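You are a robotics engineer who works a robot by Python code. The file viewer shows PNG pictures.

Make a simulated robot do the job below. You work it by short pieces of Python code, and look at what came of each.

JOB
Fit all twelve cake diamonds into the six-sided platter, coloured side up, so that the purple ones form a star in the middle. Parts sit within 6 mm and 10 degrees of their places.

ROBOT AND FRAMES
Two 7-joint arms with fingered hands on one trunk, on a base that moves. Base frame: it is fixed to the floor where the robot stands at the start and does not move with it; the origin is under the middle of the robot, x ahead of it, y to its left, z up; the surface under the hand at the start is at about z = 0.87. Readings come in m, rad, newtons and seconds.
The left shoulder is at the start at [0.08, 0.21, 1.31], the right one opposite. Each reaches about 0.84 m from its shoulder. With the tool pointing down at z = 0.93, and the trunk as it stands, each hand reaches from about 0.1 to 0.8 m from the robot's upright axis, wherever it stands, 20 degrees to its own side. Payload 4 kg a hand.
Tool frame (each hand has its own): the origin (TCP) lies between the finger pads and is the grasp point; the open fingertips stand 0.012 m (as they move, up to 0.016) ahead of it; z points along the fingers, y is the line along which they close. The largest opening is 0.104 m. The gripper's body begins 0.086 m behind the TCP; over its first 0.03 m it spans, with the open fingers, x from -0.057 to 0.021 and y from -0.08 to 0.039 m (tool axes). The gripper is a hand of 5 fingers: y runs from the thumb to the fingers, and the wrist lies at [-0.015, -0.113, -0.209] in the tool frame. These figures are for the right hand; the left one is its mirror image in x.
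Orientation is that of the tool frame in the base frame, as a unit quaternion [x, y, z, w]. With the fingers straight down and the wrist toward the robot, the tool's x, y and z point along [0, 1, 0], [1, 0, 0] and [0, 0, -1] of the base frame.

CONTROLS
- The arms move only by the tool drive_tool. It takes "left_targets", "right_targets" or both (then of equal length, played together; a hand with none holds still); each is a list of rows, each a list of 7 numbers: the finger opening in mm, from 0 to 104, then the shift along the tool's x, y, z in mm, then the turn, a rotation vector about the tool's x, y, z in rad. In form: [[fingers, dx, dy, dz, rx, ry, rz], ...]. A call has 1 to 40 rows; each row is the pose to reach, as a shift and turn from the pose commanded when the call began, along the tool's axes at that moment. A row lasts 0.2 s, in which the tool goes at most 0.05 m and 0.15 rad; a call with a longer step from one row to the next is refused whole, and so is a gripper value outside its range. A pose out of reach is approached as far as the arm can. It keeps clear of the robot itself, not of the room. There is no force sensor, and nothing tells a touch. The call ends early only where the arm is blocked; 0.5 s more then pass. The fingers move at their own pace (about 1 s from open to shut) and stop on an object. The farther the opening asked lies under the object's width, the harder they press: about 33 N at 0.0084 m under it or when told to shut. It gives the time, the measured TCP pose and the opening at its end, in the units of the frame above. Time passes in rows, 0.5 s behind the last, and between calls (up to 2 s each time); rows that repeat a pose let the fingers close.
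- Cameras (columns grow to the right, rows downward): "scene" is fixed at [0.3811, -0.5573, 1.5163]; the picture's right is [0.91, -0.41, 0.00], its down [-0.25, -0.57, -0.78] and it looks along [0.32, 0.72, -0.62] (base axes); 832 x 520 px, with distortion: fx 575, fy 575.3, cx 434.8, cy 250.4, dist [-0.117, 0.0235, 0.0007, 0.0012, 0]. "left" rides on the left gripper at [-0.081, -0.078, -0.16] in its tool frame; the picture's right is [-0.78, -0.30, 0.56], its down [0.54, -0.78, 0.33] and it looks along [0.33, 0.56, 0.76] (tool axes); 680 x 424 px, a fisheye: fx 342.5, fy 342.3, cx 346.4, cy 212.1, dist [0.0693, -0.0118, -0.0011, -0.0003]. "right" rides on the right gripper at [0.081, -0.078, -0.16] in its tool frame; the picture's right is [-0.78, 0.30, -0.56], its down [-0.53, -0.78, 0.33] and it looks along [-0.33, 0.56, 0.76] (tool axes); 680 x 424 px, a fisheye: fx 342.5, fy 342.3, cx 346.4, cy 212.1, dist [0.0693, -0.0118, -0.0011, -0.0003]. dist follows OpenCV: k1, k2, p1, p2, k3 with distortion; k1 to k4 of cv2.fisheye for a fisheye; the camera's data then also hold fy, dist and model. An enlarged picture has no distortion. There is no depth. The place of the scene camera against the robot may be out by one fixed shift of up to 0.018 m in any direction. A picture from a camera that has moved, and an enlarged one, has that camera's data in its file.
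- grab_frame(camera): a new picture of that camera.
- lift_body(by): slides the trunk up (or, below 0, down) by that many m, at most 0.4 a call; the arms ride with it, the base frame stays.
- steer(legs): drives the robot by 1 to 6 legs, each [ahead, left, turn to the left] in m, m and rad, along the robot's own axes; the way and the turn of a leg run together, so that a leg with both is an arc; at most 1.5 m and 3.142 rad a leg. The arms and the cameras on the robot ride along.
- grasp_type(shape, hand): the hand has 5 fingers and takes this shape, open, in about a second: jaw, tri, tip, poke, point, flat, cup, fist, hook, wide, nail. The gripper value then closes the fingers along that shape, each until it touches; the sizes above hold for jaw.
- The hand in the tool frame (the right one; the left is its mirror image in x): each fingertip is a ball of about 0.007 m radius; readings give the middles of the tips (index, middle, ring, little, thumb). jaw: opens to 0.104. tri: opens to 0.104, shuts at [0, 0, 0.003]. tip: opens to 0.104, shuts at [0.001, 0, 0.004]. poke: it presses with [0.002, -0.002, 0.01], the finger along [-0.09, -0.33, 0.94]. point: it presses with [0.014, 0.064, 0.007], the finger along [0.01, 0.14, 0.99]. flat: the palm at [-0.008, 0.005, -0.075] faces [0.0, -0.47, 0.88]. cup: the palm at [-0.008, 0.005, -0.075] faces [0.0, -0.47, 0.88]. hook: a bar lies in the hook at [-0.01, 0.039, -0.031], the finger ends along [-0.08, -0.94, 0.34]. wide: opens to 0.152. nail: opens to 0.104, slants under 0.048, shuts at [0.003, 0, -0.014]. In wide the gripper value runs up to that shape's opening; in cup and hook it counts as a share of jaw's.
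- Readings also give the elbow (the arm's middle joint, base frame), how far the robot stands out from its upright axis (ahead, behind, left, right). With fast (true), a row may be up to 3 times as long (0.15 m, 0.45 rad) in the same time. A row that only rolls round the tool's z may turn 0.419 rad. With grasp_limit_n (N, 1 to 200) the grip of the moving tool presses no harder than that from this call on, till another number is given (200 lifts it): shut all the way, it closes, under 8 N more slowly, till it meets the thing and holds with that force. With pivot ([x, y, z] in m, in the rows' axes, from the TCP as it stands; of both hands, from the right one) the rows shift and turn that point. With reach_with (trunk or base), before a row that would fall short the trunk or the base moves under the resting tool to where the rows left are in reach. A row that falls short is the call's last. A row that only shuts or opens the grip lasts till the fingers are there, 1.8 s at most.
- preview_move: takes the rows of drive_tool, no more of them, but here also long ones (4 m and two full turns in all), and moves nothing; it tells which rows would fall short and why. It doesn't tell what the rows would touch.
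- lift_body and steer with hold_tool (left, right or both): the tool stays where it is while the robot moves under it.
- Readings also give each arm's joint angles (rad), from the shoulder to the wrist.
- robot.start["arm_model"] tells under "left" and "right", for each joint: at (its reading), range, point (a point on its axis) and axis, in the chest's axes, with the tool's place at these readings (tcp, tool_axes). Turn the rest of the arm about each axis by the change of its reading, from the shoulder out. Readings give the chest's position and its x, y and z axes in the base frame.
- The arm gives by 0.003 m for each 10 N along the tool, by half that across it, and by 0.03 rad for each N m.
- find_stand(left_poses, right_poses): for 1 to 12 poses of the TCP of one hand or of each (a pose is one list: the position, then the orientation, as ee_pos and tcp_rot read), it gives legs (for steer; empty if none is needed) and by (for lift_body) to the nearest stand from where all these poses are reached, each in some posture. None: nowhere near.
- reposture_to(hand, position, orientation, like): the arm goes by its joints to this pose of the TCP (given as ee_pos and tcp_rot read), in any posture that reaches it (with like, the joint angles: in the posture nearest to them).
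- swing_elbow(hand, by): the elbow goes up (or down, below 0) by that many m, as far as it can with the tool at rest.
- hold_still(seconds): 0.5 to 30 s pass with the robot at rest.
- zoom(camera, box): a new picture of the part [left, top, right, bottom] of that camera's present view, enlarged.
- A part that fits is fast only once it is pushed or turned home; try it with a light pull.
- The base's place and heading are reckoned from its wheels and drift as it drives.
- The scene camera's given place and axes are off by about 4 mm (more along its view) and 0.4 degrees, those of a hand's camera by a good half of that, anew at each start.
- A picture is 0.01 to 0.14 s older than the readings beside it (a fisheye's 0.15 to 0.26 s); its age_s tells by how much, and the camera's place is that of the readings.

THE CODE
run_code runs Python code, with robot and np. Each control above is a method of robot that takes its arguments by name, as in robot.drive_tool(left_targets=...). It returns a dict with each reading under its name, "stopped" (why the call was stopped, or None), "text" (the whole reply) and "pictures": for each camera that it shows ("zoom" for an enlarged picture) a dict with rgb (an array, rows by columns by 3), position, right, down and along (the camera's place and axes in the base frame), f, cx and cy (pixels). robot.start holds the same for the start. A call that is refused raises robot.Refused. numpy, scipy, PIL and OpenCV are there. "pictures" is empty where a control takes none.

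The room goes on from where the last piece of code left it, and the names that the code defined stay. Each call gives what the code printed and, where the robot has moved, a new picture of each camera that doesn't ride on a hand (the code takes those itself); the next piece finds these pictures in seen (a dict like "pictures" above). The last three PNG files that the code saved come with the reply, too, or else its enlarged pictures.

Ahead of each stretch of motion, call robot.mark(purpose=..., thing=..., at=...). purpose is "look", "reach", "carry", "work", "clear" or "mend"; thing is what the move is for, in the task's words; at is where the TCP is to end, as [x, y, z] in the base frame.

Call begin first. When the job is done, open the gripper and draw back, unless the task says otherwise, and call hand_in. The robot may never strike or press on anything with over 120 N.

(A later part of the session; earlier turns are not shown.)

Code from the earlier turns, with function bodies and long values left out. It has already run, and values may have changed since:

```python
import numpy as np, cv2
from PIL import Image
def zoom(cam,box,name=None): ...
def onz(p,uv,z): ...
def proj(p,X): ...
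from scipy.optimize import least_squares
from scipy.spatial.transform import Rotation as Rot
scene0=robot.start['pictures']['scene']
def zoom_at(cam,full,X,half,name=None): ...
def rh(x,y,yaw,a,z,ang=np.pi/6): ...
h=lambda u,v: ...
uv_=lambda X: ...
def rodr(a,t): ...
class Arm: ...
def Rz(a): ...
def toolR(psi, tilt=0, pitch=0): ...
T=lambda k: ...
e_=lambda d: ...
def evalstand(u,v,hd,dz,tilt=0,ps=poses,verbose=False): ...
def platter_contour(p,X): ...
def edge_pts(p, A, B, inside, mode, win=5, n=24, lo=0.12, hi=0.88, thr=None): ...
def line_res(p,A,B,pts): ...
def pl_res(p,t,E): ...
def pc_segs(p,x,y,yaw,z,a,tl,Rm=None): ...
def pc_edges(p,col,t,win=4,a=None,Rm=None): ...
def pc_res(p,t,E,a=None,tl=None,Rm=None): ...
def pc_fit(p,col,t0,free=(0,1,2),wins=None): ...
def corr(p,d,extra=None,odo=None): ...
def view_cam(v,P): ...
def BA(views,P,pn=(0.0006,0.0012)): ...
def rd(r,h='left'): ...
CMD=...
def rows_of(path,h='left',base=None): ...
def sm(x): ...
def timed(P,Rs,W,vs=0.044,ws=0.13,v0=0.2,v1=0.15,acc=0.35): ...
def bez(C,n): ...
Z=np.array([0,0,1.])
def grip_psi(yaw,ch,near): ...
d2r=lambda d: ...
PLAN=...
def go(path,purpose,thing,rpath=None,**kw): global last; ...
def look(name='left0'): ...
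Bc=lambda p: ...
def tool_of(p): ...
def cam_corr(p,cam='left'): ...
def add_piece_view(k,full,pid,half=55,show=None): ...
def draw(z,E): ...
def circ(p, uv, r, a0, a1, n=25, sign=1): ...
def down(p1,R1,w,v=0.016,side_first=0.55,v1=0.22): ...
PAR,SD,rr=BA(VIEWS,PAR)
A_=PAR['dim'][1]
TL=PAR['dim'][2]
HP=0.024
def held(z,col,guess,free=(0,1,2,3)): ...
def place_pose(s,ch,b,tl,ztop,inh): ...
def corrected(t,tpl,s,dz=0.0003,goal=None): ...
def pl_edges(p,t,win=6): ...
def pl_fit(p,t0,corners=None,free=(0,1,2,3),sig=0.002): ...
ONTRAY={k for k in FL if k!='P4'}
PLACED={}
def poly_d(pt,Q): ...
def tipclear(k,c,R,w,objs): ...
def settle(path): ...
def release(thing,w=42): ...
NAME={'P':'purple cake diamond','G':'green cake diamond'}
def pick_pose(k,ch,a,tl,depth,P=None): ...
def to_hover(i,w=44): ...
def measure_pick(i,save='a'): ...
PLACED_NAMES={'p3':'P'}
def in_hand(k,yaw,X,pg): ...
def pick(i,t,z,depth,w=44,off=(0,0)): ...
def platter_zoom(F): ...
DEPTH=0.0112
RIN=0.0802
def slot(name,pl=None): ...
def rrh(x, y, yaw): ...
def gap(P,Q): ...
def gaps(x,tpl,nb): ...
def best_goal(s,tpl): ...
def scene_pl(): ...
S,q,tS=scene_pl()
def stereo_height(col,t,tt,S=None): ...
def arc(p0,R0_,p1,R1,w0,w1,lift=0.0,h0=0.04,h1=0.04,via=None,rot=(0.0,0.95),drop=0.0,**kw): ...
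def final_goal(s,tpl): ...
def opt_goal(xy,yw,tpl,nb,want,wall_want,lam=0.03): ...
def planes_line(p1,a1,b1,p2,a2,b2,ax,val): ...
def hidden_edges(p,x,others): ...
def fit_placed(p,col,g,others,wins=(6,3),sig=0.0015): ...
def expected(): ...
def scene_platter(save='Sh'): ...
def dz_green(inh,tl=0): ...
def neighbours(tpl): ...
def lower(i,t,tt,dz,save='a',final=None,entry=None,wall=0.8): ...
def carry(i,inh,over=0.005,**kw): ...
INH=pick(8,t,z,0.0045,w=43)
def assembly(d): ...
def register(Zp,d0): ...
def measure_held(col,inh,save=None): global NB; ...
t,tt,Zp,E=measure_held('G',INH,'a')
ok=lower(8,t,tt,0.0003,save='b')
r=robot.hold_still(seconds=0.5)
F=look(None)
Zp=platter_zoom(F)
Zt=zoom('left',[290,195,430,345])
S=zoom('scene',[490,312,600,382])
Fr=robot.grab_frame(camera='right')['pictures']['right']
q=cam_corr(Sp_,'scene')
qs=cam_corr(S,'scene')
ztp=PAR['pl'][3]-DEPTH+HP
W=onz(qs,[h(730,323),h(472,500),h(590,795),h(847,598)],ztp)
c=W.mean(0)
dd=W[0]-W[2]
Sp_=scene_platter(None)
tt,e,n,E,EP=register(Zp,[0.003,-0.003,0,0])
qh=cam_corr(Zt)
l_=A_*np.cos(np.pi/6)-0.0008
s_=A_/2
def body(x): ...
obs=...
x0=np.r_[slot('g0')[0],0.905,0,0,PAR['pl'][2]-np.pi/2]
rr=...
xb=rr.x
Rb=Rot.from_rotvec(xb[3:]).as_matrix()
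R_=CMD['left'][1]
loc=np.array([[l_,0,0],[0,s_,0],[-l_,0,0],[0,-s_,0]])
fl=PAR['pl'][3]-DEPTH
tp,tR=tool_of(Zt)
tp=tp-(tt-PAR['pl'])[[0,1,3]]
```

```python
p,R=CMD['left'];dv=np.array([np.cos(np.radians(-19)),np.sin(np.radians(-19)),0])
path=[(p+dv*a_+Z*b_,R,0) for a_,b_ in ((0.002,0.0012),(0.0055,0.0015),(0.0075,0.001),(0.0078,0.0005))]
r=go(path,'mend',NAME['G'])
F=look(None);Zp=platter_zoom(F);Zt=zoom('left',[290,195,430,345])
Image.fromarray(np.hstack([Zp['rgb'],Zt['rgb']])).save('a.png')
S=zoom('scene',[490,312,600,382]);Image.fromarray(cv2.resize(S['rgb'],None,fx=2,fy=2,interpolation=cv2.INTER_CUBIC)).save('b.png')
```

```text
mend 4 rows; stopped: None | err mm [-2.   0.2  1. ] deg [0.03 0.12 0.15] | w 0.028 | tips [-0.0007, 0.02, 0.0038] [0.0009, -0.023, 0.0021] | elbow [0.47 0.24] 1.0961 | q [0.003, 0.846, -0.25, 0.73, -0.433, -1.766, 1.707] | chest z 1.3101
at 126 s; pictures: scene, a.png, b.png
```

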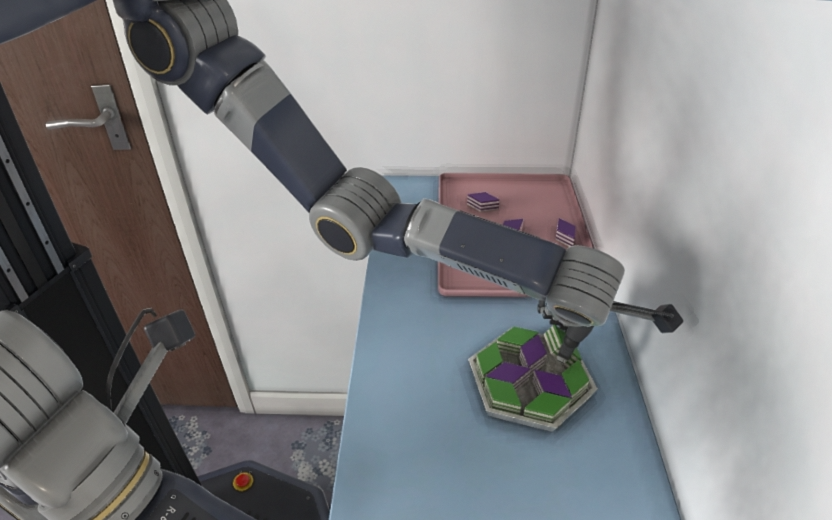

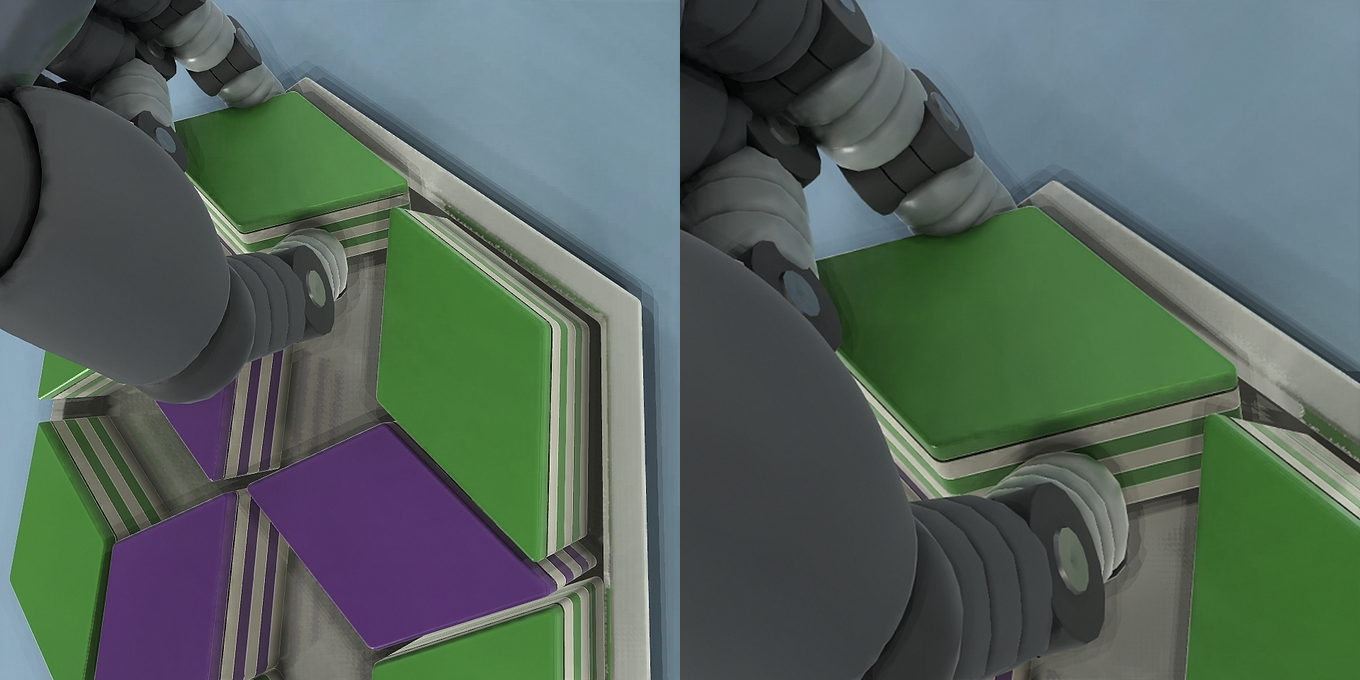

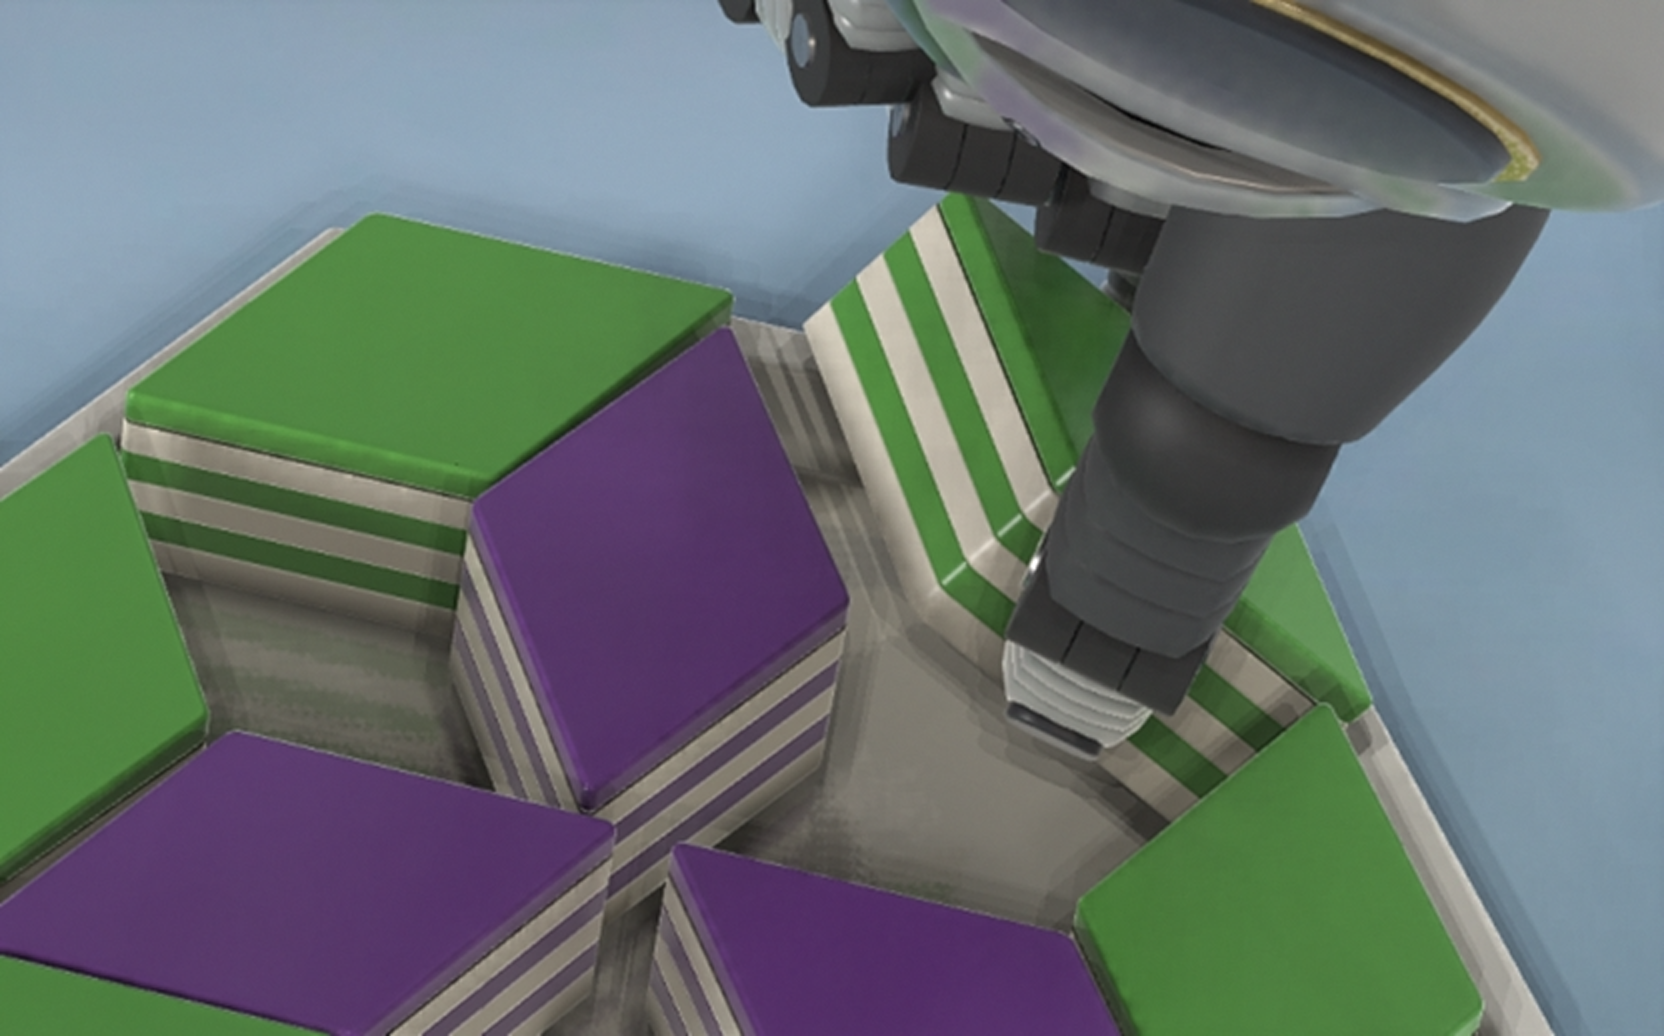

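```python
r=go([(CMD['left'][0],CMD['left'][1],47)],'mend',NAME['G'])
F=look(None);Zp=platter_zoom(F);Zt=zoom('left',[290,195,430,345])
Image.fromarray(np.hstack([Zp['rgb'],Zt['rgb']])).save('a.png')
S=zoom('scene',[490,312,600,382]);Image.fromarray(cv2.resize(S['rgb'],None,fx=2,fy=2,interpolation=cv2.INTER_CUBIC)).save('b.png')
```

```text
mend 1 rows; stopped: None | err mm [-1.9 -0.2  0.7] deg [0.03 0.12 0.15] | w 0.0469 | tips [-0.0007, 0.0312, 0.0042] [0.0, -0.0322, 0.0037] | elbow [0.47 0.24] 1.0961 | q [0.002, 0.846, -0.25, 0.728, -0.433, -1.766, 1.709] | chest z 1.3101
at 128 s; pictures: scene, a.png, b.png
```

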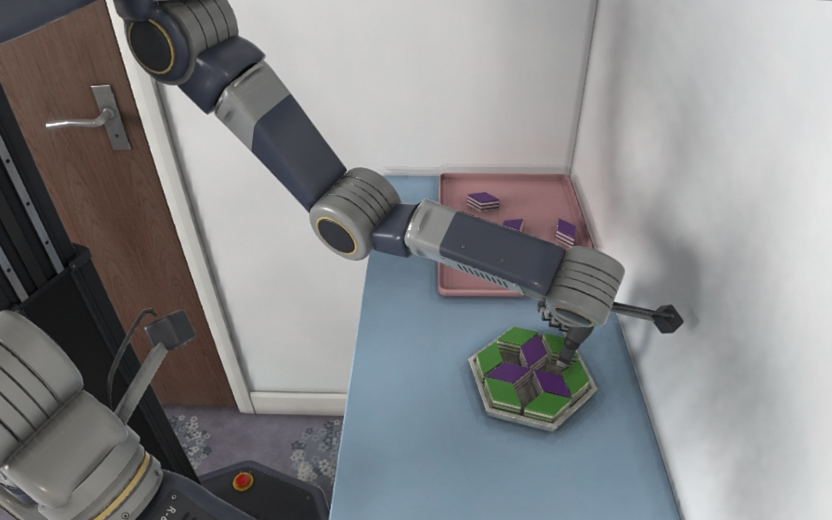

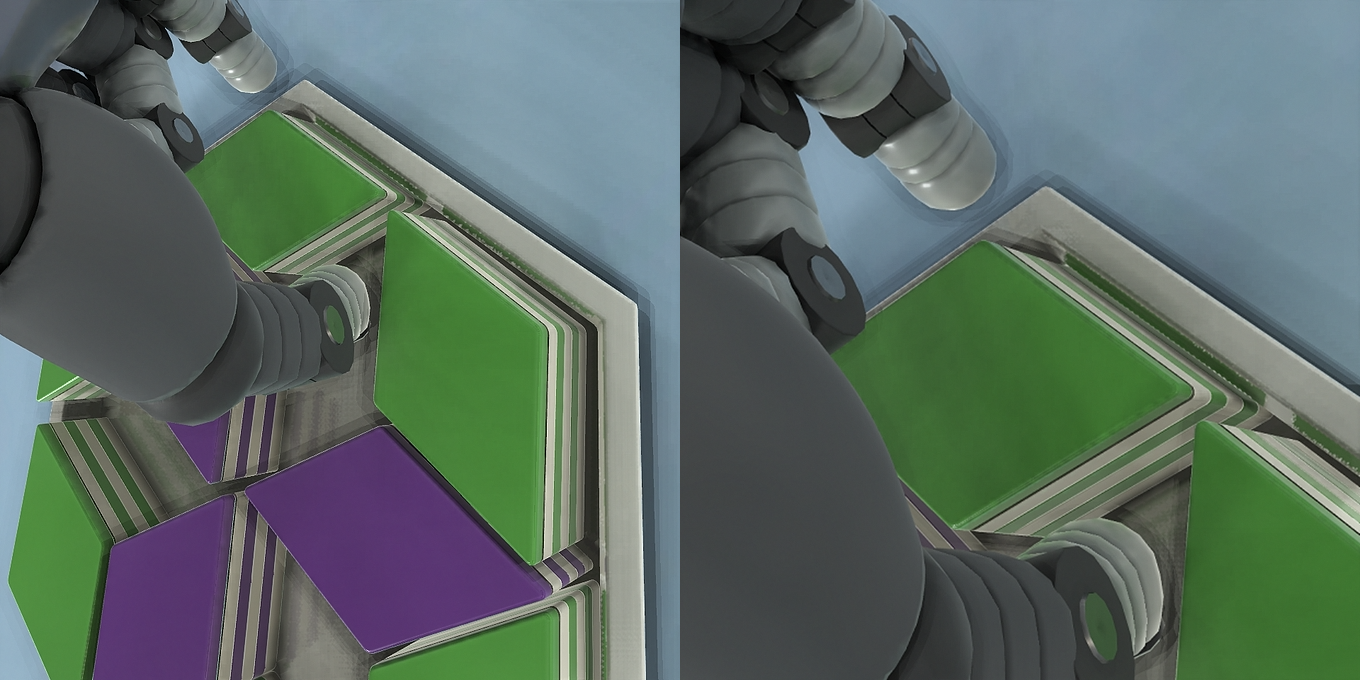

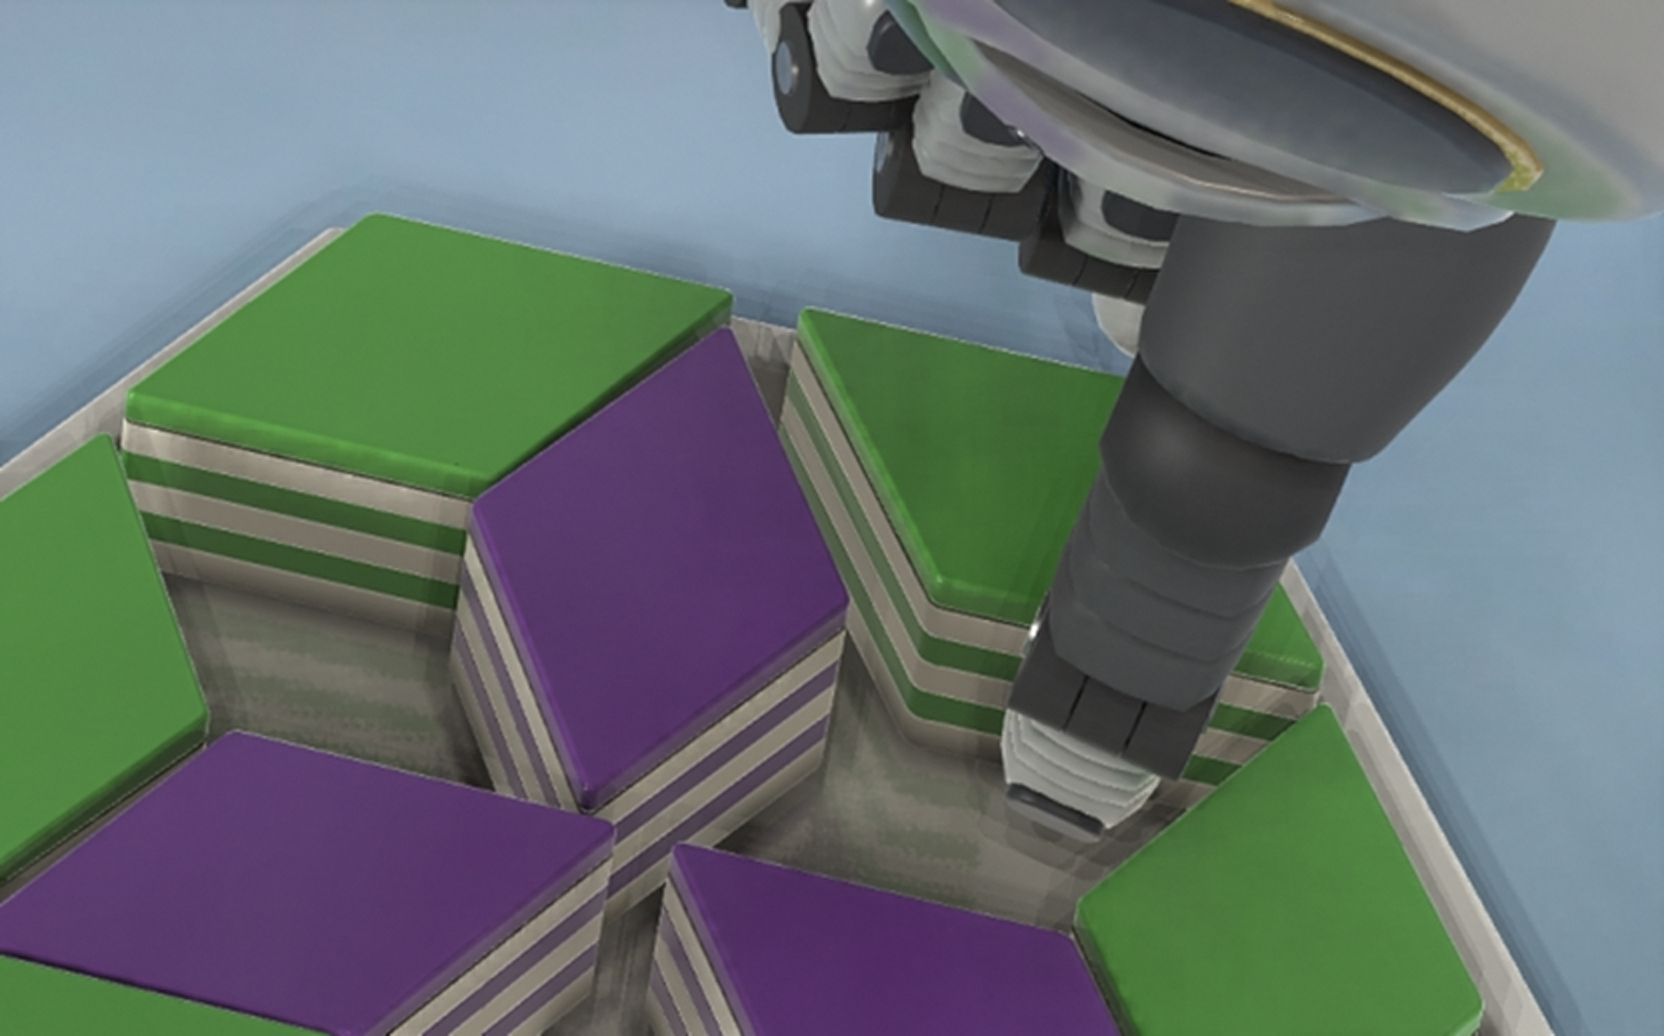

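```python
PLACED_NAMES['g0']='G';expected()
qs=cam_corr(S,'scene');W=onz(qs,[h(803,308),h(937,585),h(1325,655)],ztp);c=(W[0]+W[2])/2;dd=W[0]-W[2];PLACED['g0']=np.r_[c[:2],np.arctan2(dd[1],dd[0]),ztp];print((c[:2]-slot('g0')[0])*1000)
scene_platter(None)
tt,e,n,E,EP=register(Zp,[0.003,-0.003,0,0]);print((tt-PAR['pl'])*1000,e)
o,Eo,eo=pc_fit(cam_corr(Zt),'G',assembly((tt-PAR['pl'])[:4])[1]['g0'],free=(0,1,2));print('g0 by hand',(o[:2]-slot('g0',tt)[0])*1000,np.degrees((o[2]-slot('g0')[1]+np.pi/2)%np.pi-np.pi/2),eo)
def tips_now(Zx,tt,w):
    tp,tR=tool_of(Zx);tp=tp-(tt-PAR['pl'])[[0,1,3]]
    return tp+tR@[-0.0031,0.0255+(w-43)/2000,0.0011],tp+tR@[-0.0021,-0.0309-(w-43)/2000,0.0015]
Bi,Bt=tips_now(Zt,tt,47)
for nm,B in(('index',Bi),('thumb',Bt)): print(nm,((B[:2]-PAR['pl'][:2])*1000).round(1),'h',round((B[2]-fl)*1000,1),{j:round(poly_d(B[:2],rh(*o_[:3],A_,0))-7.2,1) for j,o_ in PLACED.items() if poly_d(B[:2],rh(*o_[:3],A_,0))<30})
def report():
    for j in sorted(PLACED): print(j,{k_:round(float(v)*1000,1) for k_,v in gaps(PLACED[j],PAR['pl'],{i_:o for i_,o in PLACED.items() if i_!=j}).items() if v<0.0075 and (k_[0]=='w' or k_[0]!=j[0])})
    for j in ('p0','p2','p4'):
        if j not in PLACED: xy,yw=slot(j);print('hole',j);opt_goal(xy,yw,PAR['pl'],PLACED,5,1.5,lam=0.003)
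report()
print('camera lens u',uv_(cam_corr(F)['position']-(tt-PAR['pl'])[[0,1,3]]))
```

```text
[2.3932 1.3166]
platter moved [-0.  -0.1 -0.6]
p3 off mm [-0.1 -0.1] deg -0.6 True [0, 12, 12, 12]
g1 off mm [0.2 2. ] deg -0.2 True [12, 0, 12, 12]
p1 off mm [-4.9  1.7] deg -1.9 True [12, 12, 12, 12]
p5 off mm [-0.6 -0.5] deg -0.0 True [12, 12, 12, 0]
g4 off mm [-0.7 -0.3] deg 0.2 True [12, 12, 12, 12]
g3 off mm [0.1 1.7] deg 0.1 True [12, 12, 12, 12]
g5 off mm [-0.2  2.3] deg -1.2 True [11, 0, 12, 12]
g2 off mm [-0.5  0.7] deg -2.1 True [0, 12, 12, 12]
g0 off mm [1.6 0.9] deg 0.3 False [0, 4, 3, 12]
[ 2.4322 -3.7568 -0.0649  0.918   0.    ] 0.36812161150074263
g0 by hand [1.8276 0.6757] 0.2677220366733691 0.11339107474397618
index [84.  37.9] h 22.5 {'g0': 5.5}
thumb [43.9 -7.3] h 22.3 {'p1': 18.7, 'p5': 18.2, 'g5': 5.2, 'g0': 8.1}
g0 {'w0': -1.4, 'w5': -1.4}
g1 {'p1': 0.5, 'w0': -0.3, 'w1': -0.6}
g2 {'p3': 2.7, 'w1': 0.2, 'w2': -0.2}
g3 {'p3': 0.4, 'w2': 1.0, 'w3': 2.6}
g4 {'p5': 1.8, 'w3': 0.6, 'w4': 1.2}
g5 {'p5': 1.4, 'w4': 3.3, 'w5': 1.4}
p1 {'g1': 0.5, 'w0': 4.8}
p3 {'g3': 0.4, 'g2': 2.7, 'w2': 2.8}
p5 {'g4': 1.8, 'g5': 1.4, 'w4': 2.7}
hole p0
  goal shift [-1.8  2.3] -1.2 gaps {'p1': 2.8, 'p5': 3.8, 'g5': 2.8, 'g0': 3.9}
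hole p2
  goal shift [-2.  2.] -1.9 gaps {'p3': 2.3, 'g1': 2.9, 'p1': -0.2, 'g2': 0.4, 'w1': 0.9}
hole p4
  goal shift [-0.2 -0.1] -0.0 gaps {'p3': 2.3, 'p5': 2.2, 'g4': 2.3, 'g3': 2.2, 'w3': 3.3}
camera lens u [[0.8214 0.0985]]
at 128 s; pictures: 334_zoom.png
```

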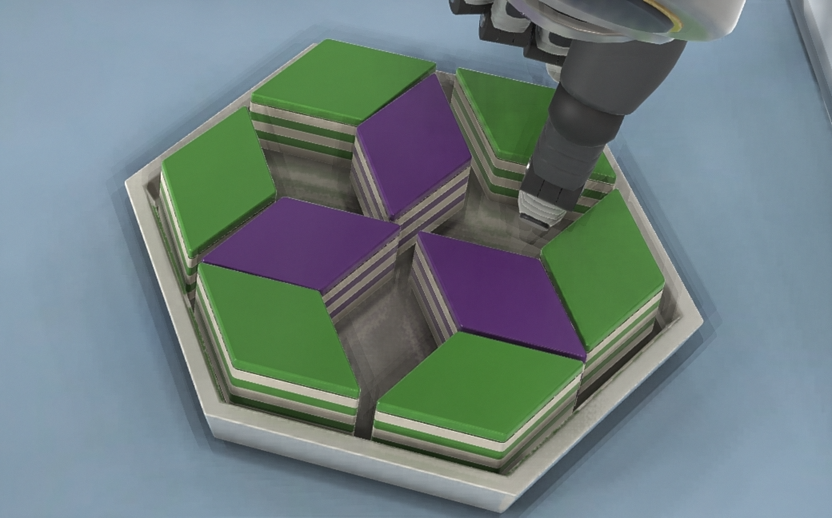

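```python
PLACED['g0']=np.r_[slot('g0')[0]+[0.0017,0.0008],slot('g0')[1]+np.radians(0.3),ztp]
ed=lambda d:np.array([np.cos(np.radians(d)),np.sin(np.radians(d)),0])
C3=np.r_[PAR['pl'][:2],0];WP=72;THB=np.array([-0.0021,-0.0309-(WP-43)/2000,0.0015])
Rp=toolR(np.radians(19));B0=C3+ed(169)*0.0150+ed(79)*0.0225
print({j:round(poly_d(B0[:2],rh(*o_[:3],A_,0))-7.2,1) for j,o_ in PLACED.items() if poly_d(B0[:2],rh(*o_[:3],A_,0))<30})
ph=np.r_[B0[:2],ztp+0.014]-Rp@THB
path=arc(*CMD['left'],ph,Rp,47,WP,lift=0.016,h0=0.014,h1=0.012,rot=(0.0,0.9),v0=0.4,v1=0.1)
path=settle(path);print(np.array([p for p,_,_ in path]))
r=go(path,'mend',NAME['P'])
F=look(None);Zp=platter_zoom(F);tt,e,n,E,EP=register(Zp,[0.001,-0.002,0,0]);print((tt-PAR['pl'])*1000,e,n)
Bi,Bt=tips_now(Zp,tt,WP);print('thumb off aim',((Bt-np.r_[B0[:2],ztp+0.014])*1000).round(1),'index',((Bi-C3)*1000).round(1))
im=Zp['rgb'].copy();q=cam_corr(Zp)
for B in (Bi,Bt): X=B+(tt-PAR['pl'])[[0,1,3]];cv2.circle(im,tuple(int(a) for a in proj(q,X)[0]),int(q['f']*0.007/((X-q['position'])@q['along'])),(255,0,0),1)
S=zoom('scene',[465,300,605,410]);im2=S['rgb'].copy();q=cam_corr(S,'scene')
for X in (Bi,Bt): cv2.circle(im2,tuple(int(a) for a in proj(q,X)[0]),int(q['f']*0.007/((X-q['position'])@q['along'])),(255,0,0),1)
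Image.fromarray(im).save('a.png');Image.fromarray(im2).save('b.png')
```

```text
{'p3': 6.5, 'g1': 18.1, 'p1': 3.8, 'g2': 14.5}
[[ 0.772  -0.1293  0.9203]
 [ 0.7652 -0.1243  0.9246]
 [ 0.7593 -0.1201  0.9257]
 [ 0.7536 -0.116   0.9257]
 [ 0.7478 -0.1118  0.9248]
 [ 0.7422 -0.1077  0.9226]
 [ 0.7373 -0.1043  0.916 ]
 [ 0.7373 -0.1043  0.916 ]]
mend 8 rows; stopped: None | err mm [-1.3  0.4  1.2] deg [ 0.2   0.28 -0.2 ] | w 0.0736 | tips [-0.0005, 0.0433, 0.0038] [0.0, -0.0436, 0.0033] | elbow [0.38 0.29] 1.0293 | q [0.175, 0.45, -0.372, 1.41, -0.456, -1.627, 1.206] | chest z 1.3101
[ 0.4599 -1.5917 -0.2731 -0.3545  0.    ] 0.2766024626480224 425
thumb off aim [-2.   3.   0.9] index [ 68.7  54.7 915.4]
at 129 s; pictures: scene, a.png, b.png
```

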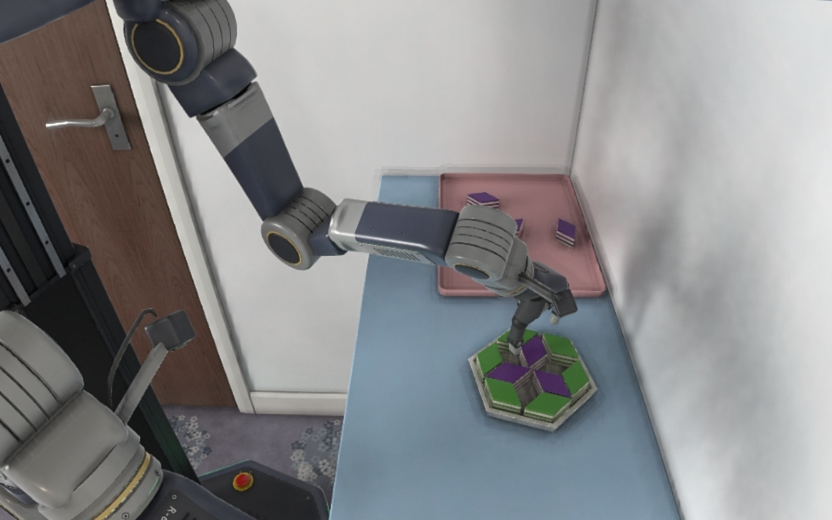

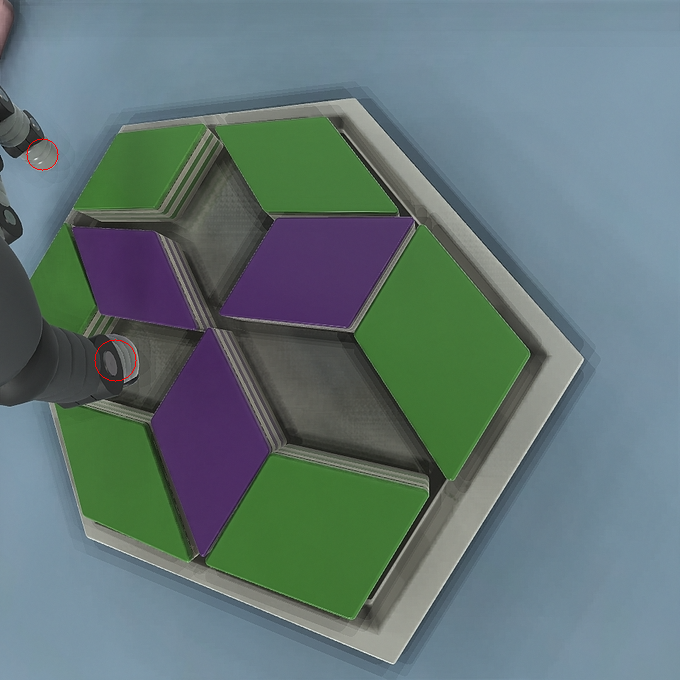

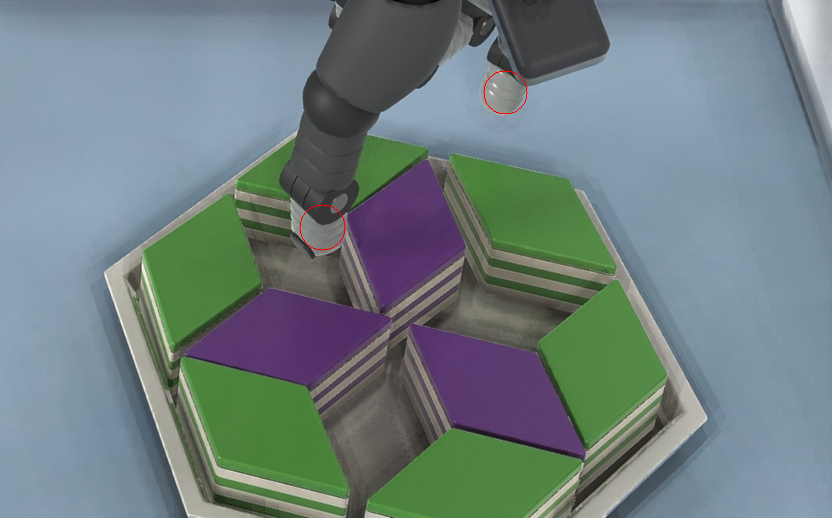

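```python
p,R=CMD['left'];p1_=p+[0.0005,-0.002,0]
zd=(ztp-0.0075)-Bt[2]
path=[(p1_+Z*zd*0.45,R,WP),(p1_+Z*zd*0.9,R,WP),(p1_+Z*zd+ed(17)*0.002,R,WP)]+[(p1_+Z*zd+ed(17)*a_,R,WP) for a_ in (0.0055,0.0085,0.0108,0.0118,0.012)]
r=go(path,'mend',NAME['P'])
F=look(None);Zp=platter_zoom(F);Image.fromarray(Zp['rgb']).save('a.png')
keep=PLACED.pop('p1');nm_=PLACED_NAMES.pop('p1');tt,e,n,E,EP=register(Zp,[0.001,-0.002,0,0]);PLACED['p1']=keep;PLACED_NAMES['p1']='P';print((tt-PAR['pl'])*1000,e,n)
Bi,Bt=tips_now(Zp,tt,WP);print('thumb along -11',((Bt-C3)@ed(-11)*1000).round(1),'lateral',((Bt-C3)@ed(79)*1000).round(1),'under top',(ztp-Bt[2])*1000)
PLACED['p1']=keep+np.r_[ed(17)[:2]*0.005,0,0]
S=scene_platter();report()
```

```text
mend 8 rows; stopped: None | err mm [-1.3 -0.6  0.6] deg [ 0.2   0.28 -0.04] | w 0.0736 | tips [-0.0005, 0.0433, 0.0038] [0.0, -0.0436, 0.0033] | elbow [0.38 0.29] 1.0329 | q [0.183, 0.452, -0.363, 1.326, -0.456, -1.546, 1.227] | chest z 1.3101
[ 1.4605 -2.7546  1.5053 -0.7822  0.    ] 0.4505922867427294 383
thumb along -11 -7.1 lateral 28.7 under top 7.83733293461597
platter moved [ 0.  -0.1 -0.8]
p3 off mm [-0.1 -0.1] deg -0.6 True [0, 12, 12, 12]
g1 off mm [0.1 1.9] deg -0.3 True [8, 0, 1, 12]
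p5 off mm [-0.6 -0.5] deg -0.0 True [12, 12, 11, 0]
g4 off mm [-0.7 -0.3] deg 0.2 True [12, 12, 12, 12]
g3 off mm [0.1 1.7] deg 0.2 True [12, 12, 12, 12]
g5 off mm [-0.2  2.3] deg -1.1 True [12, 0, 12, 12]
g2 off mm [-0.5  0.7] deg -2.0 True [0, 12, 12, 12]
g0 off mm [1.7 0.9] deg 0.3 True [0, 12, 12, 12]
p1 off mm [0.7 2.4] deg -0.9 True [8, 5, 12, 12]
g0 {'p1': 2.7, 'w0': -0.5, 'w5': -0.3}
g1 {'p1': 1.6, 'w0': -0.3, 'w1': -0.6}
g2 {'p3': 2.7, 'w1': 0.2, 'w2': -0.2}
g3 {'p3': 0.4, 'w2': 1.0, 'w3': 2.6}
g4 {'p5': 1.8, 'w3': 0.5, 'w4': 1.2}
g5 {'p5': 1.4, 'w4': 3.4, 'w5': 1.4}
p1 {'g1': 1.6, 'g0': 2.7, 'w0': 0.6}
p3 {'g3': 0.4, 'g2': 2.7, 'w2': 2.8}
p5 {'g4': 1.8, 'g5': 1.4, 'w4': 2.7}
hole p0
  goal shift [-1.7  1.9] -0.9 gaps {'p5': 3.6, 'g5': 2.3, 'g0': 3.6, 'p1': 2.3}
hole p2
  goal shift [0.3 0.3] -0.9 gaps {'p3': 3.0, 'g1': 3.0, 'g2': 2.6, 'p1': 2.6, 'w1': 3.2}
hole p4
  goal shift [-0.2 -0.1] -0.0 gaps {'p3': 2.3, 'p5': 2.2, 'g4': 2.3, 'g3': 2.2, 'w3': 3.3}
at 131 s; pictures: scene, a.png, Sh.png
```

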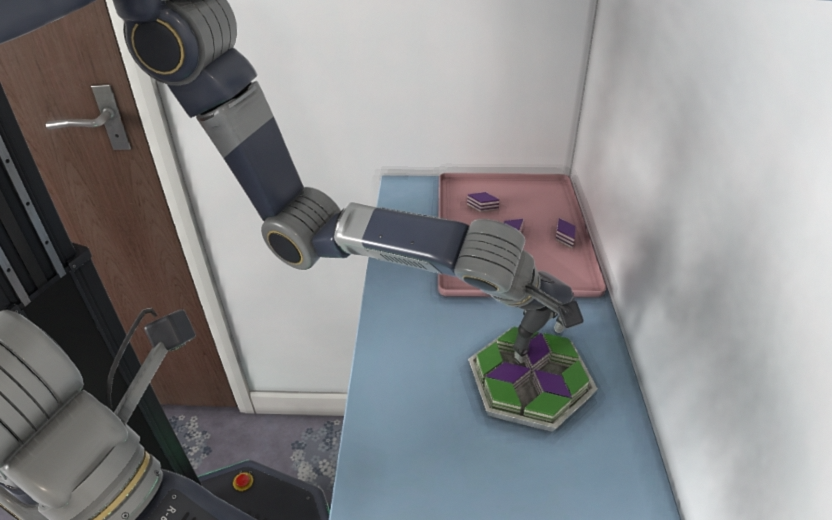

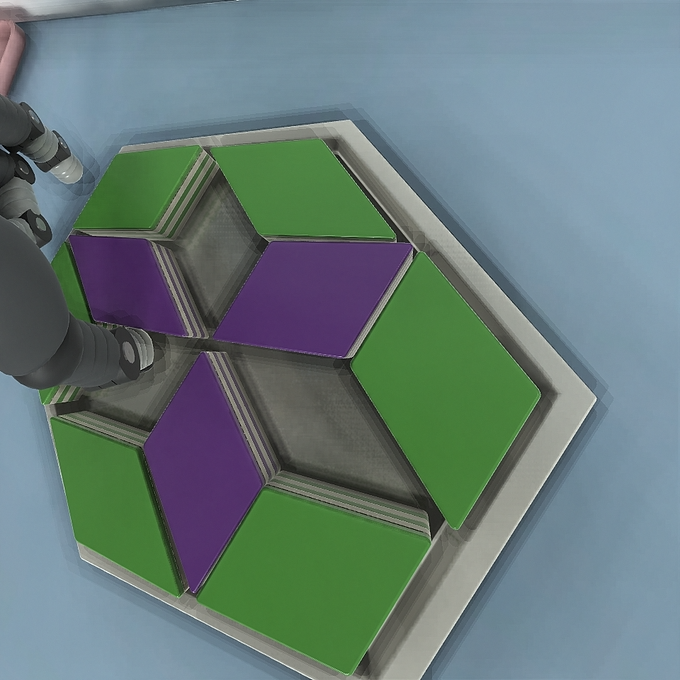

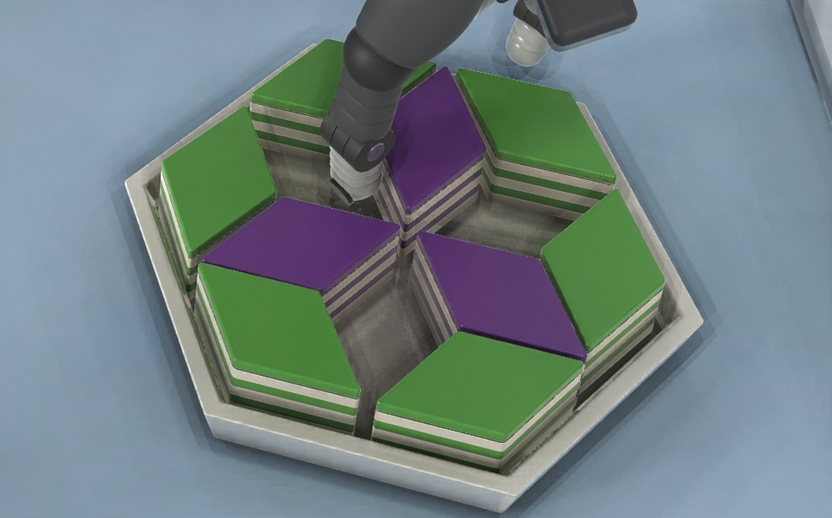

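```python
PLAN[9],PLAN[10]=('P5','p2',1,44,13,0),('P3','p0',-1,-18,-47,0)
k,s,ch,a,b,tl=PLAN[9];ph,Rh=pick_pose(k,ch,a,tl,-0.017)
p,R=CMD['left'];p1_=p+ed(180)*0.003+Z*0.003
path=settle([(p1_,R,WP)]+arc(p1_,R,ph,Rh,WP,43,lift=0.022,h0=0.04,h1=0.04,rot=(0.06,0.9),v0=0.25))
print(tipclear(k,PAR[k],Rh,43,{j:PAR[j] for j in ONTRAY}))
r=go(path,'reach',NAME['P'])
t,z,E,ok=measure_pick(9);S=scene_platter();report()
```

```text
[(91.1, 'P3'), (71.9, 'P3')]
reach 14 rows; stopped: None | err mm [-1.5  0.3  0.4] deg [-0.16 -0.03 -0.05] | w 0.042 | tips [0.0004, 0.0298, 0.0036] [-0.0003, -0.03, 0.0029] | elbow [0.33 0.36] 1.0173 | q [0.99, 0.349, -0.023, 1.522, -0.082, -1.23, 0.148] | chest z 1.3101
P5 d mm [-0.  -2.   1.2] deg 0.2 res 0.19 [9, 12, 12, 12] | tool pic-cmd [-1.6 -0.1  1.6]
platter moved [ 0.  -0.1 -0.7]
p3 off mm [-0.1 -0.1] deg -0.5 True [0, 12, 12, 12]
g1 off mm [0.2 2. ] deg -0.1 True [12, 0, 12, 12]
p5 off mm [-0.6 -0.5] deg -0.0 True [12, 12, 12, 0]
g4 off mm [-0.7 -0.3] deg 0.2 True [12, 12, 12, 12]
g3 off mm [0.1 1.7] deg 0.2 True [12, 12, 12, 12]
g5 off mm [-0.2  2.3] deg -1.2 True [12, 0, 12, 12]
g2 off mm [-0.4  0.7] deg -2.1 True [0, 12, 12, 12]
g0 off mm [1.7 0.9] deg 0.3 True [0, 12, 12, 12]
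p1 off mm [0.9 2.4] deg -0.8 True [12, 12, 12, 12]
g0 {'p1': 2.6, 'w0': -0.5, 'w5': -0.3}
g1 {'p1': 1.7, 'w0': -0.3, 'w1': -0.5}
g2 {'p3': 2.7, 'w1': 0.2, 'w2': -0.2}
g3 {'p3': 0.4, 'w2': 1.0, 'w3': 2.6}
g4 {'p5': 1.8, 'w3': 0.5, 'w4': 1.2}
g5 {'p5': 1.4, 'w4': 3.4, 'w5': 1.4}
p1 {'g1': 1.7, 'g0': 2.6, 'w0': 0.5}
p3 {'g3': 0.4, 'g2': 2.7, 'w2': 2.8}
p5 {'g4': 1.8, 'g5': 1.4, 'w4': 2.7}
hole p0
  goal shift [-1.7  1.9] -0.8 gaps {'p5': 3.6, 'g5': 2.3, 'g0': 3.6, 'p1': 2.3}
hole p2
  goal shift [0.4 0.2] -0.8 gaps {'p3': 3.1, 'g1': 3.1, 'g2': 2.6, 'p1': 2.6, 'w1': 3.4}
hole p4
  goal shift [-0.2 -0.1] -0.0 gaps {'p3': 2.3, 'p5': 2.2, 'g4': 2.3, 'g3': 2.2, 'w3': 3.3}
at 135 s; pictures: scene, a.png, Sh.png
```

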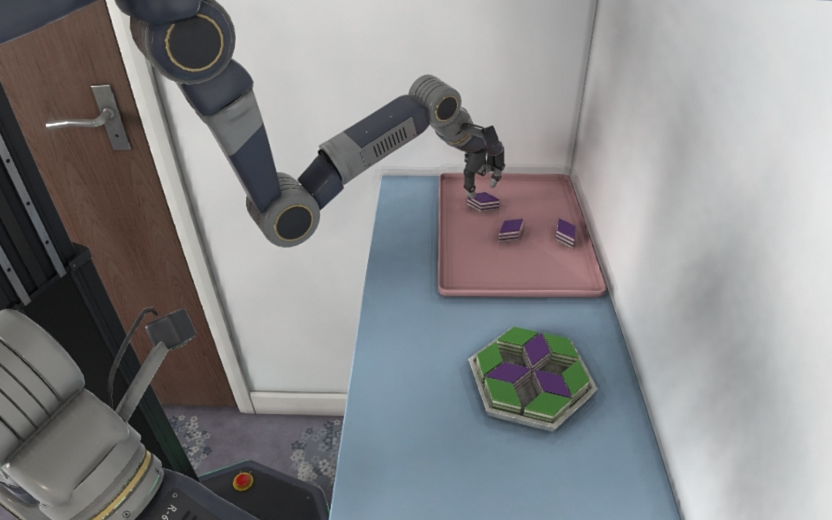

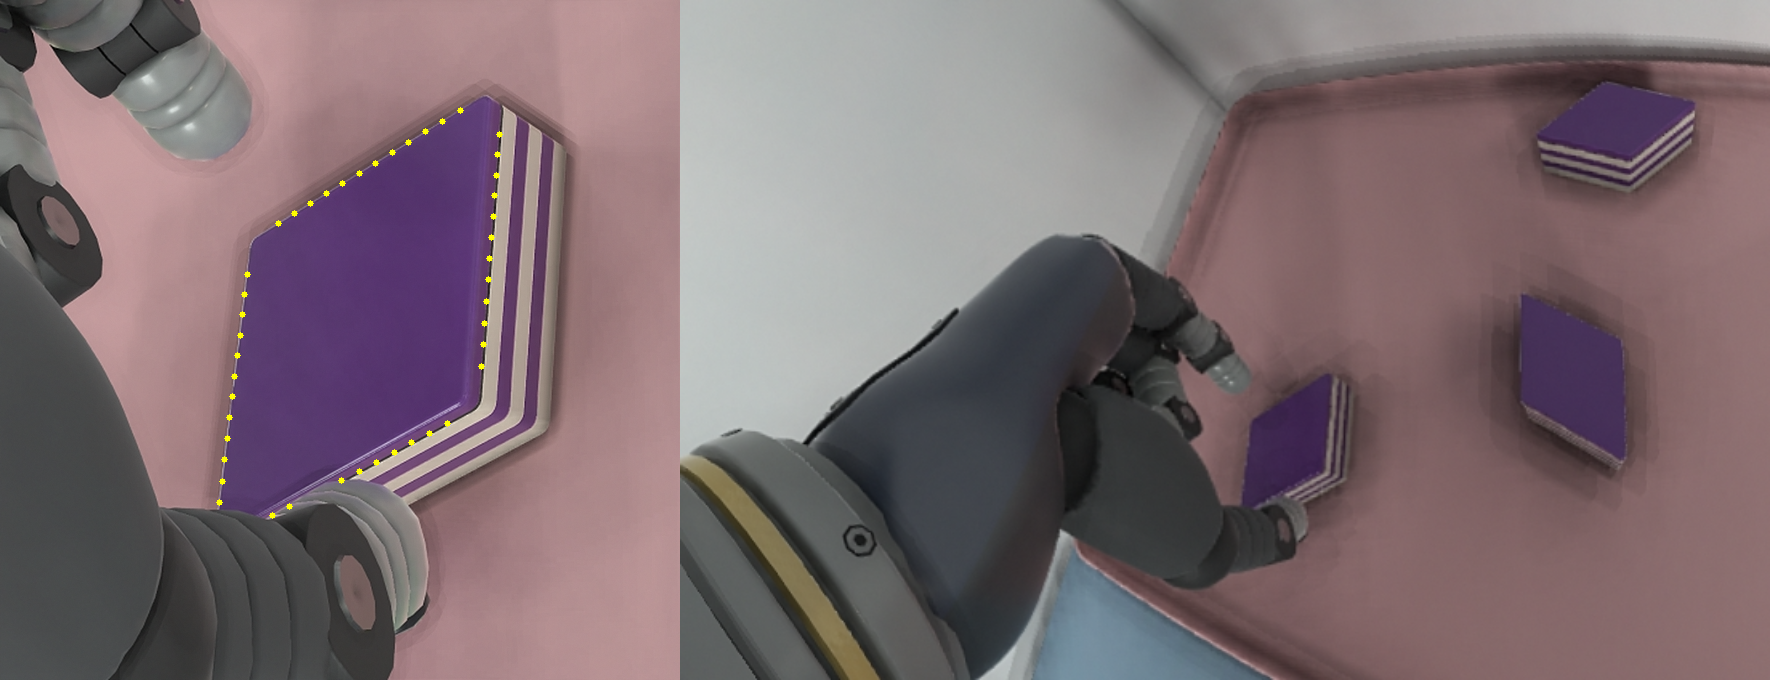

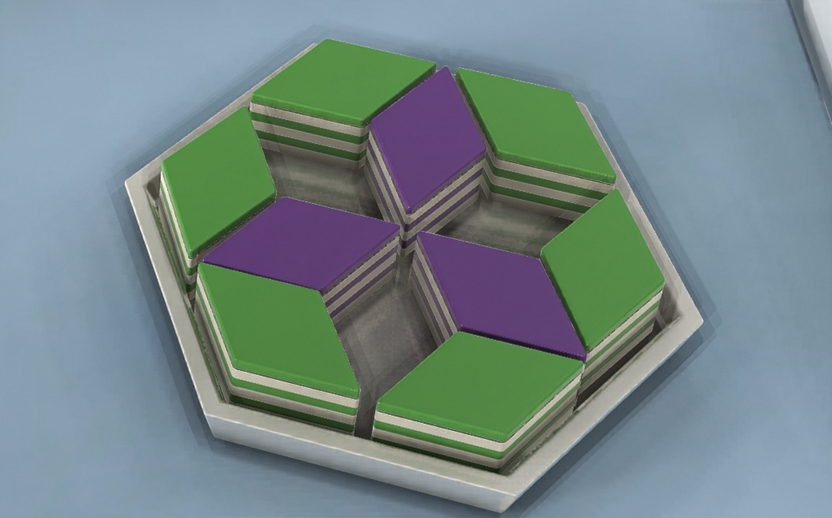

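```python
def face_segs(p,x,depths):
    Rm=Rot.from_rotvec([x[4],x[5],0]).as_matrix();c=x[[0,1,3]];Q=rh(0,0,x[2],A_,0)@Rm.T+c;up=Rm[:,2];S=[]
    for k in range(4):
        A,B=Q[k],Q[(k+1)%4];n=np.cross(B-A,up);n/=np.linalg.norm(n);v=p['position']-(A+B)/2;cs=v@n/np.linalg.norm(v)
        if cs<=0: S.append((k,0.,A,B))
        else:
            for d in (depths if cs>0.2 else depths[:1]): S.append((k,d,A-up*d,B-up*d))
    return S
def seg_at(x,k,d):
    Rm=Rot.from_rotvec([x[4],x[5],0]).as_matrix();Q=rh(0,0,x[2],A_,-d)@Rm.T+x[[0,1,3]];return Q[k],Q[(k+1)%4]
q=cam_corr(z);x=np.r_[t,0,0];LAY=[TL]
for g in (0.0117,0.020):
    Es=[(k,edge_pts(q,A,B,x[[0,1,3]],'P',6,n=12)) for k,d,A,B in face_segs(q,x,[TL,g]) if d==g]
    rr=least_squares(lambda d:np.concatenate([line_res(q,*seg_at(x,k,d[0]),e) for k,e in Es]),[g],loss='cauchy',x_scale=1e-3);LAY.append(rr.x[0]);print(rr.x,np.median(np.abs(rr.fun)),len(rr.fun))
def joint_fit(cams,col,x0,prior=(0.002,0.002,0.04,0.002,0.04,0.04)):
    x=np.array(x0,float)
    for mm in (1.5,0.9,0.6):
        O=[]
        for q in cams:
            px=q['f']/((x[[0,1,3]]-q['position'])@q['along'])/1000
            for k,d,A,B in face_segs(q,x,LAY):
                e=edge_pts(q,A,B,x[[0,1,3]],col,max(2.5,mm*px),n=14)
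                if len(e): O.append((q,k,d,e,px))
        f=lambda y:np.concatenate([line_res(q,*seg_at(y,k,d),e)/px/0.15 for q,k,d,e,px in O]+[(y-x0)/prior])
        rr=least_squares(f,x,loss='cauchy',x_scale=[1e-3,1e-3,.03,1e-3,.03,.03]);x=rr.x
    return x,O,np.median(np.abs(rr.fun))*0.15
def measure_joint(s,col,save='a'):
    t,tt,Zp,E=measure_held(col,INH)
    off=(tt-PAR['pl'])[[0,1,3]];Zt=zoom('left',[300,195,430,345]);qh=cam_corr(Zt);Rr=Rz(-(tt[2]-PAR['pl'][2]));c0=PAR['pl'][[0,1,3]]
    qh['position']=c0+Rr@(qh['position']-off-c0)
    for a_ in ('right','down','along'): qh[a_]=Rr@qh[a_]
    X=c0+Rr@(t[[0,1,3]]-off-c0);x0=np.array([X[0],X[1],t[2]-(tt[2]-PAR['pl'][2]),X[2],0,0])
    S=zoom_at('scene',scene0,X+[0.008,0.004,-0.012],40);qs=cam_corr(S,'scene')
    xh,_,eh=joint_fit([qh],col,x0);x,O,e=joint_fit([qh,qs],col,xh)
    out=[]
    for nm,y in (('hand',xh),('both',x)):
        bot=y[[0,1,3]]-Rot.from_rotvec([y[4],y[5],0]).as_matrix()[:,2]*HP;b=np.array([bot[0],bot[1],y[2]])
        print(nm,'bottom off slot',((bot[:2]-slot(s)[0])*1000).round(1),'yaw',np.degrees((y[2]-slot(s)[1]+np.pi/2)%np.pi-np.pi/2).round(1),'tilt',np.degrees(y[4:]).round(1),'over tops',round((bot[2]-ztp)*1000,1),'gaps',{k_:round(float(v)*1000,1) for k_,v in gaps(b,PAR['pl'],PLACED).items() if v<0.0055 and k_[0]!='w'})
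    print('fit mm',round(eh,2),round(e,2))
    ims=[]
    for q in (qh,qs):
        im=q['rgb'].copy()
        for d in (0,HP): cv2.polylines(im,[proj(q,[seg_at(x,k,d)[0] for k in range(4)]).round().astype(np.int32)],True,(255,0,0),1)
        for o in O:
            if o[0] is q:
                for u in o[3]: cv2.circle(im,tuple(int(a) for a in u.round()),2,(255,255,0),-1)
        ims.append(cv2.copyMakeBorder(im,0,680-im.shape[0],0,0,0))
    if save: Image.fromarray(np.hstack(ims)).save(save+'.png')
    return x,b,bot[2]-ztp
INH=pick(9,t,z,0.005,w=43)
if INH:
    carry(9,INH,over=0.007);x,bx,hb=measure_joint('p2','P')
```

```text
[0.0119] 0.1466757819626965 19
[0.0199] 0.0691947638114007 19
top z 0.8983
reach 3 rows; stopped: None | err mm [-0.8  0.2  1.1] deg [-0.16 -0.03 -0.21] | w 0.042 | tips [0.0004, 0.0298, 0.0036] [-0.0003, -0.03, 0.0029] | elbow [0.33 0.35] 1.0208 | q [0.981, 0.33, -0.024, 1.468, -0.091, -1.161, 0.164] | chest z 1.3101
reach 1 rows; stopped: None | err mm [-0.6  0.1  1.4] deg [-0.16 -0.03 -0.21] | w 0.0279 | tips [0.0001, 0.0212, 0.0029] [-0.0005, -0.0225, 0.0037] | elbow [0.33 0.35] 1.0208 | q [0.981, 0.33, -0.024, 1.47, -0.091, -1.161, 0.164] | chest z 1.3101
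in tool [-0.3 -2.  -2.4] turned -0.1 0.2 [0, 12, 12, 6]
carry 17 rows; stopped: None | err mm [-1.2 -0.6  1.8] deg [0.34 0.13 0.12] | w 0.0286 | tips [0.0001, 0.0212, 0.0029] [-0.0005, -0.0225, 0.0037] | elbow [0.33 0.31] 1.0192 | q [0.312, 0.283, -0.473, 1.682, -0.3, -1.454, 0.716] | chest z 1.3086
platter d [ 0.9 -3.8  1.6 -1.3] rim only [ 1.  -3.6  1.2 -1.4] 0.24 359 | piece in tool [-0.1 -0.7 -2.3] 0.03 [0, 12, 10, 6] | bottom over floor 33.1 | tool pic-cmd [-0.1 -1.6  0.8]
   p3 hand-scene mm [ 0. -0.] deg -0.2 [0, 12, 12, 12]
   p5 hand-scene mm [-0.   0.1] deg 0.2 [12, 12, 12, 0]
   g4 hand-scene mm [ 0.1 -0.2] deg 0.2 [12, 8, 12, 12]
   g3 hand-scene mm [-0.  -0.1] deg 0.3 [12, 12, 12, 12]
   g5 hand-scene mm [-0.  -0.2] deg -0.4 [12, 0, 12, 12]
   g2 hand-scene mm [-0.   0.1] deg -0.2 [0, 5, 9, 12]
   g0 hand-scene mm [ 0. -0.] deg -0.0 [0, 12, 12, 4]
hand bottom off slot [-0.4  1.3] yaw -0.9 tilt [-1.4 -0.4] over tops 10.3 gaps {'p3': 3.3, 'g1': 2.7, 'g2': 1.6, 'p1': 3.6}
both bottom off slot [1.9 2.1] yaw -0.4 tilt [-0.7  0.5] over tops 6.3 gaps {'g1': 0.9, 'g2': 3.4, 'p1': 1.4}
fit mm 0.01 0.08
at 141 s; pictures: scene, a.png
```

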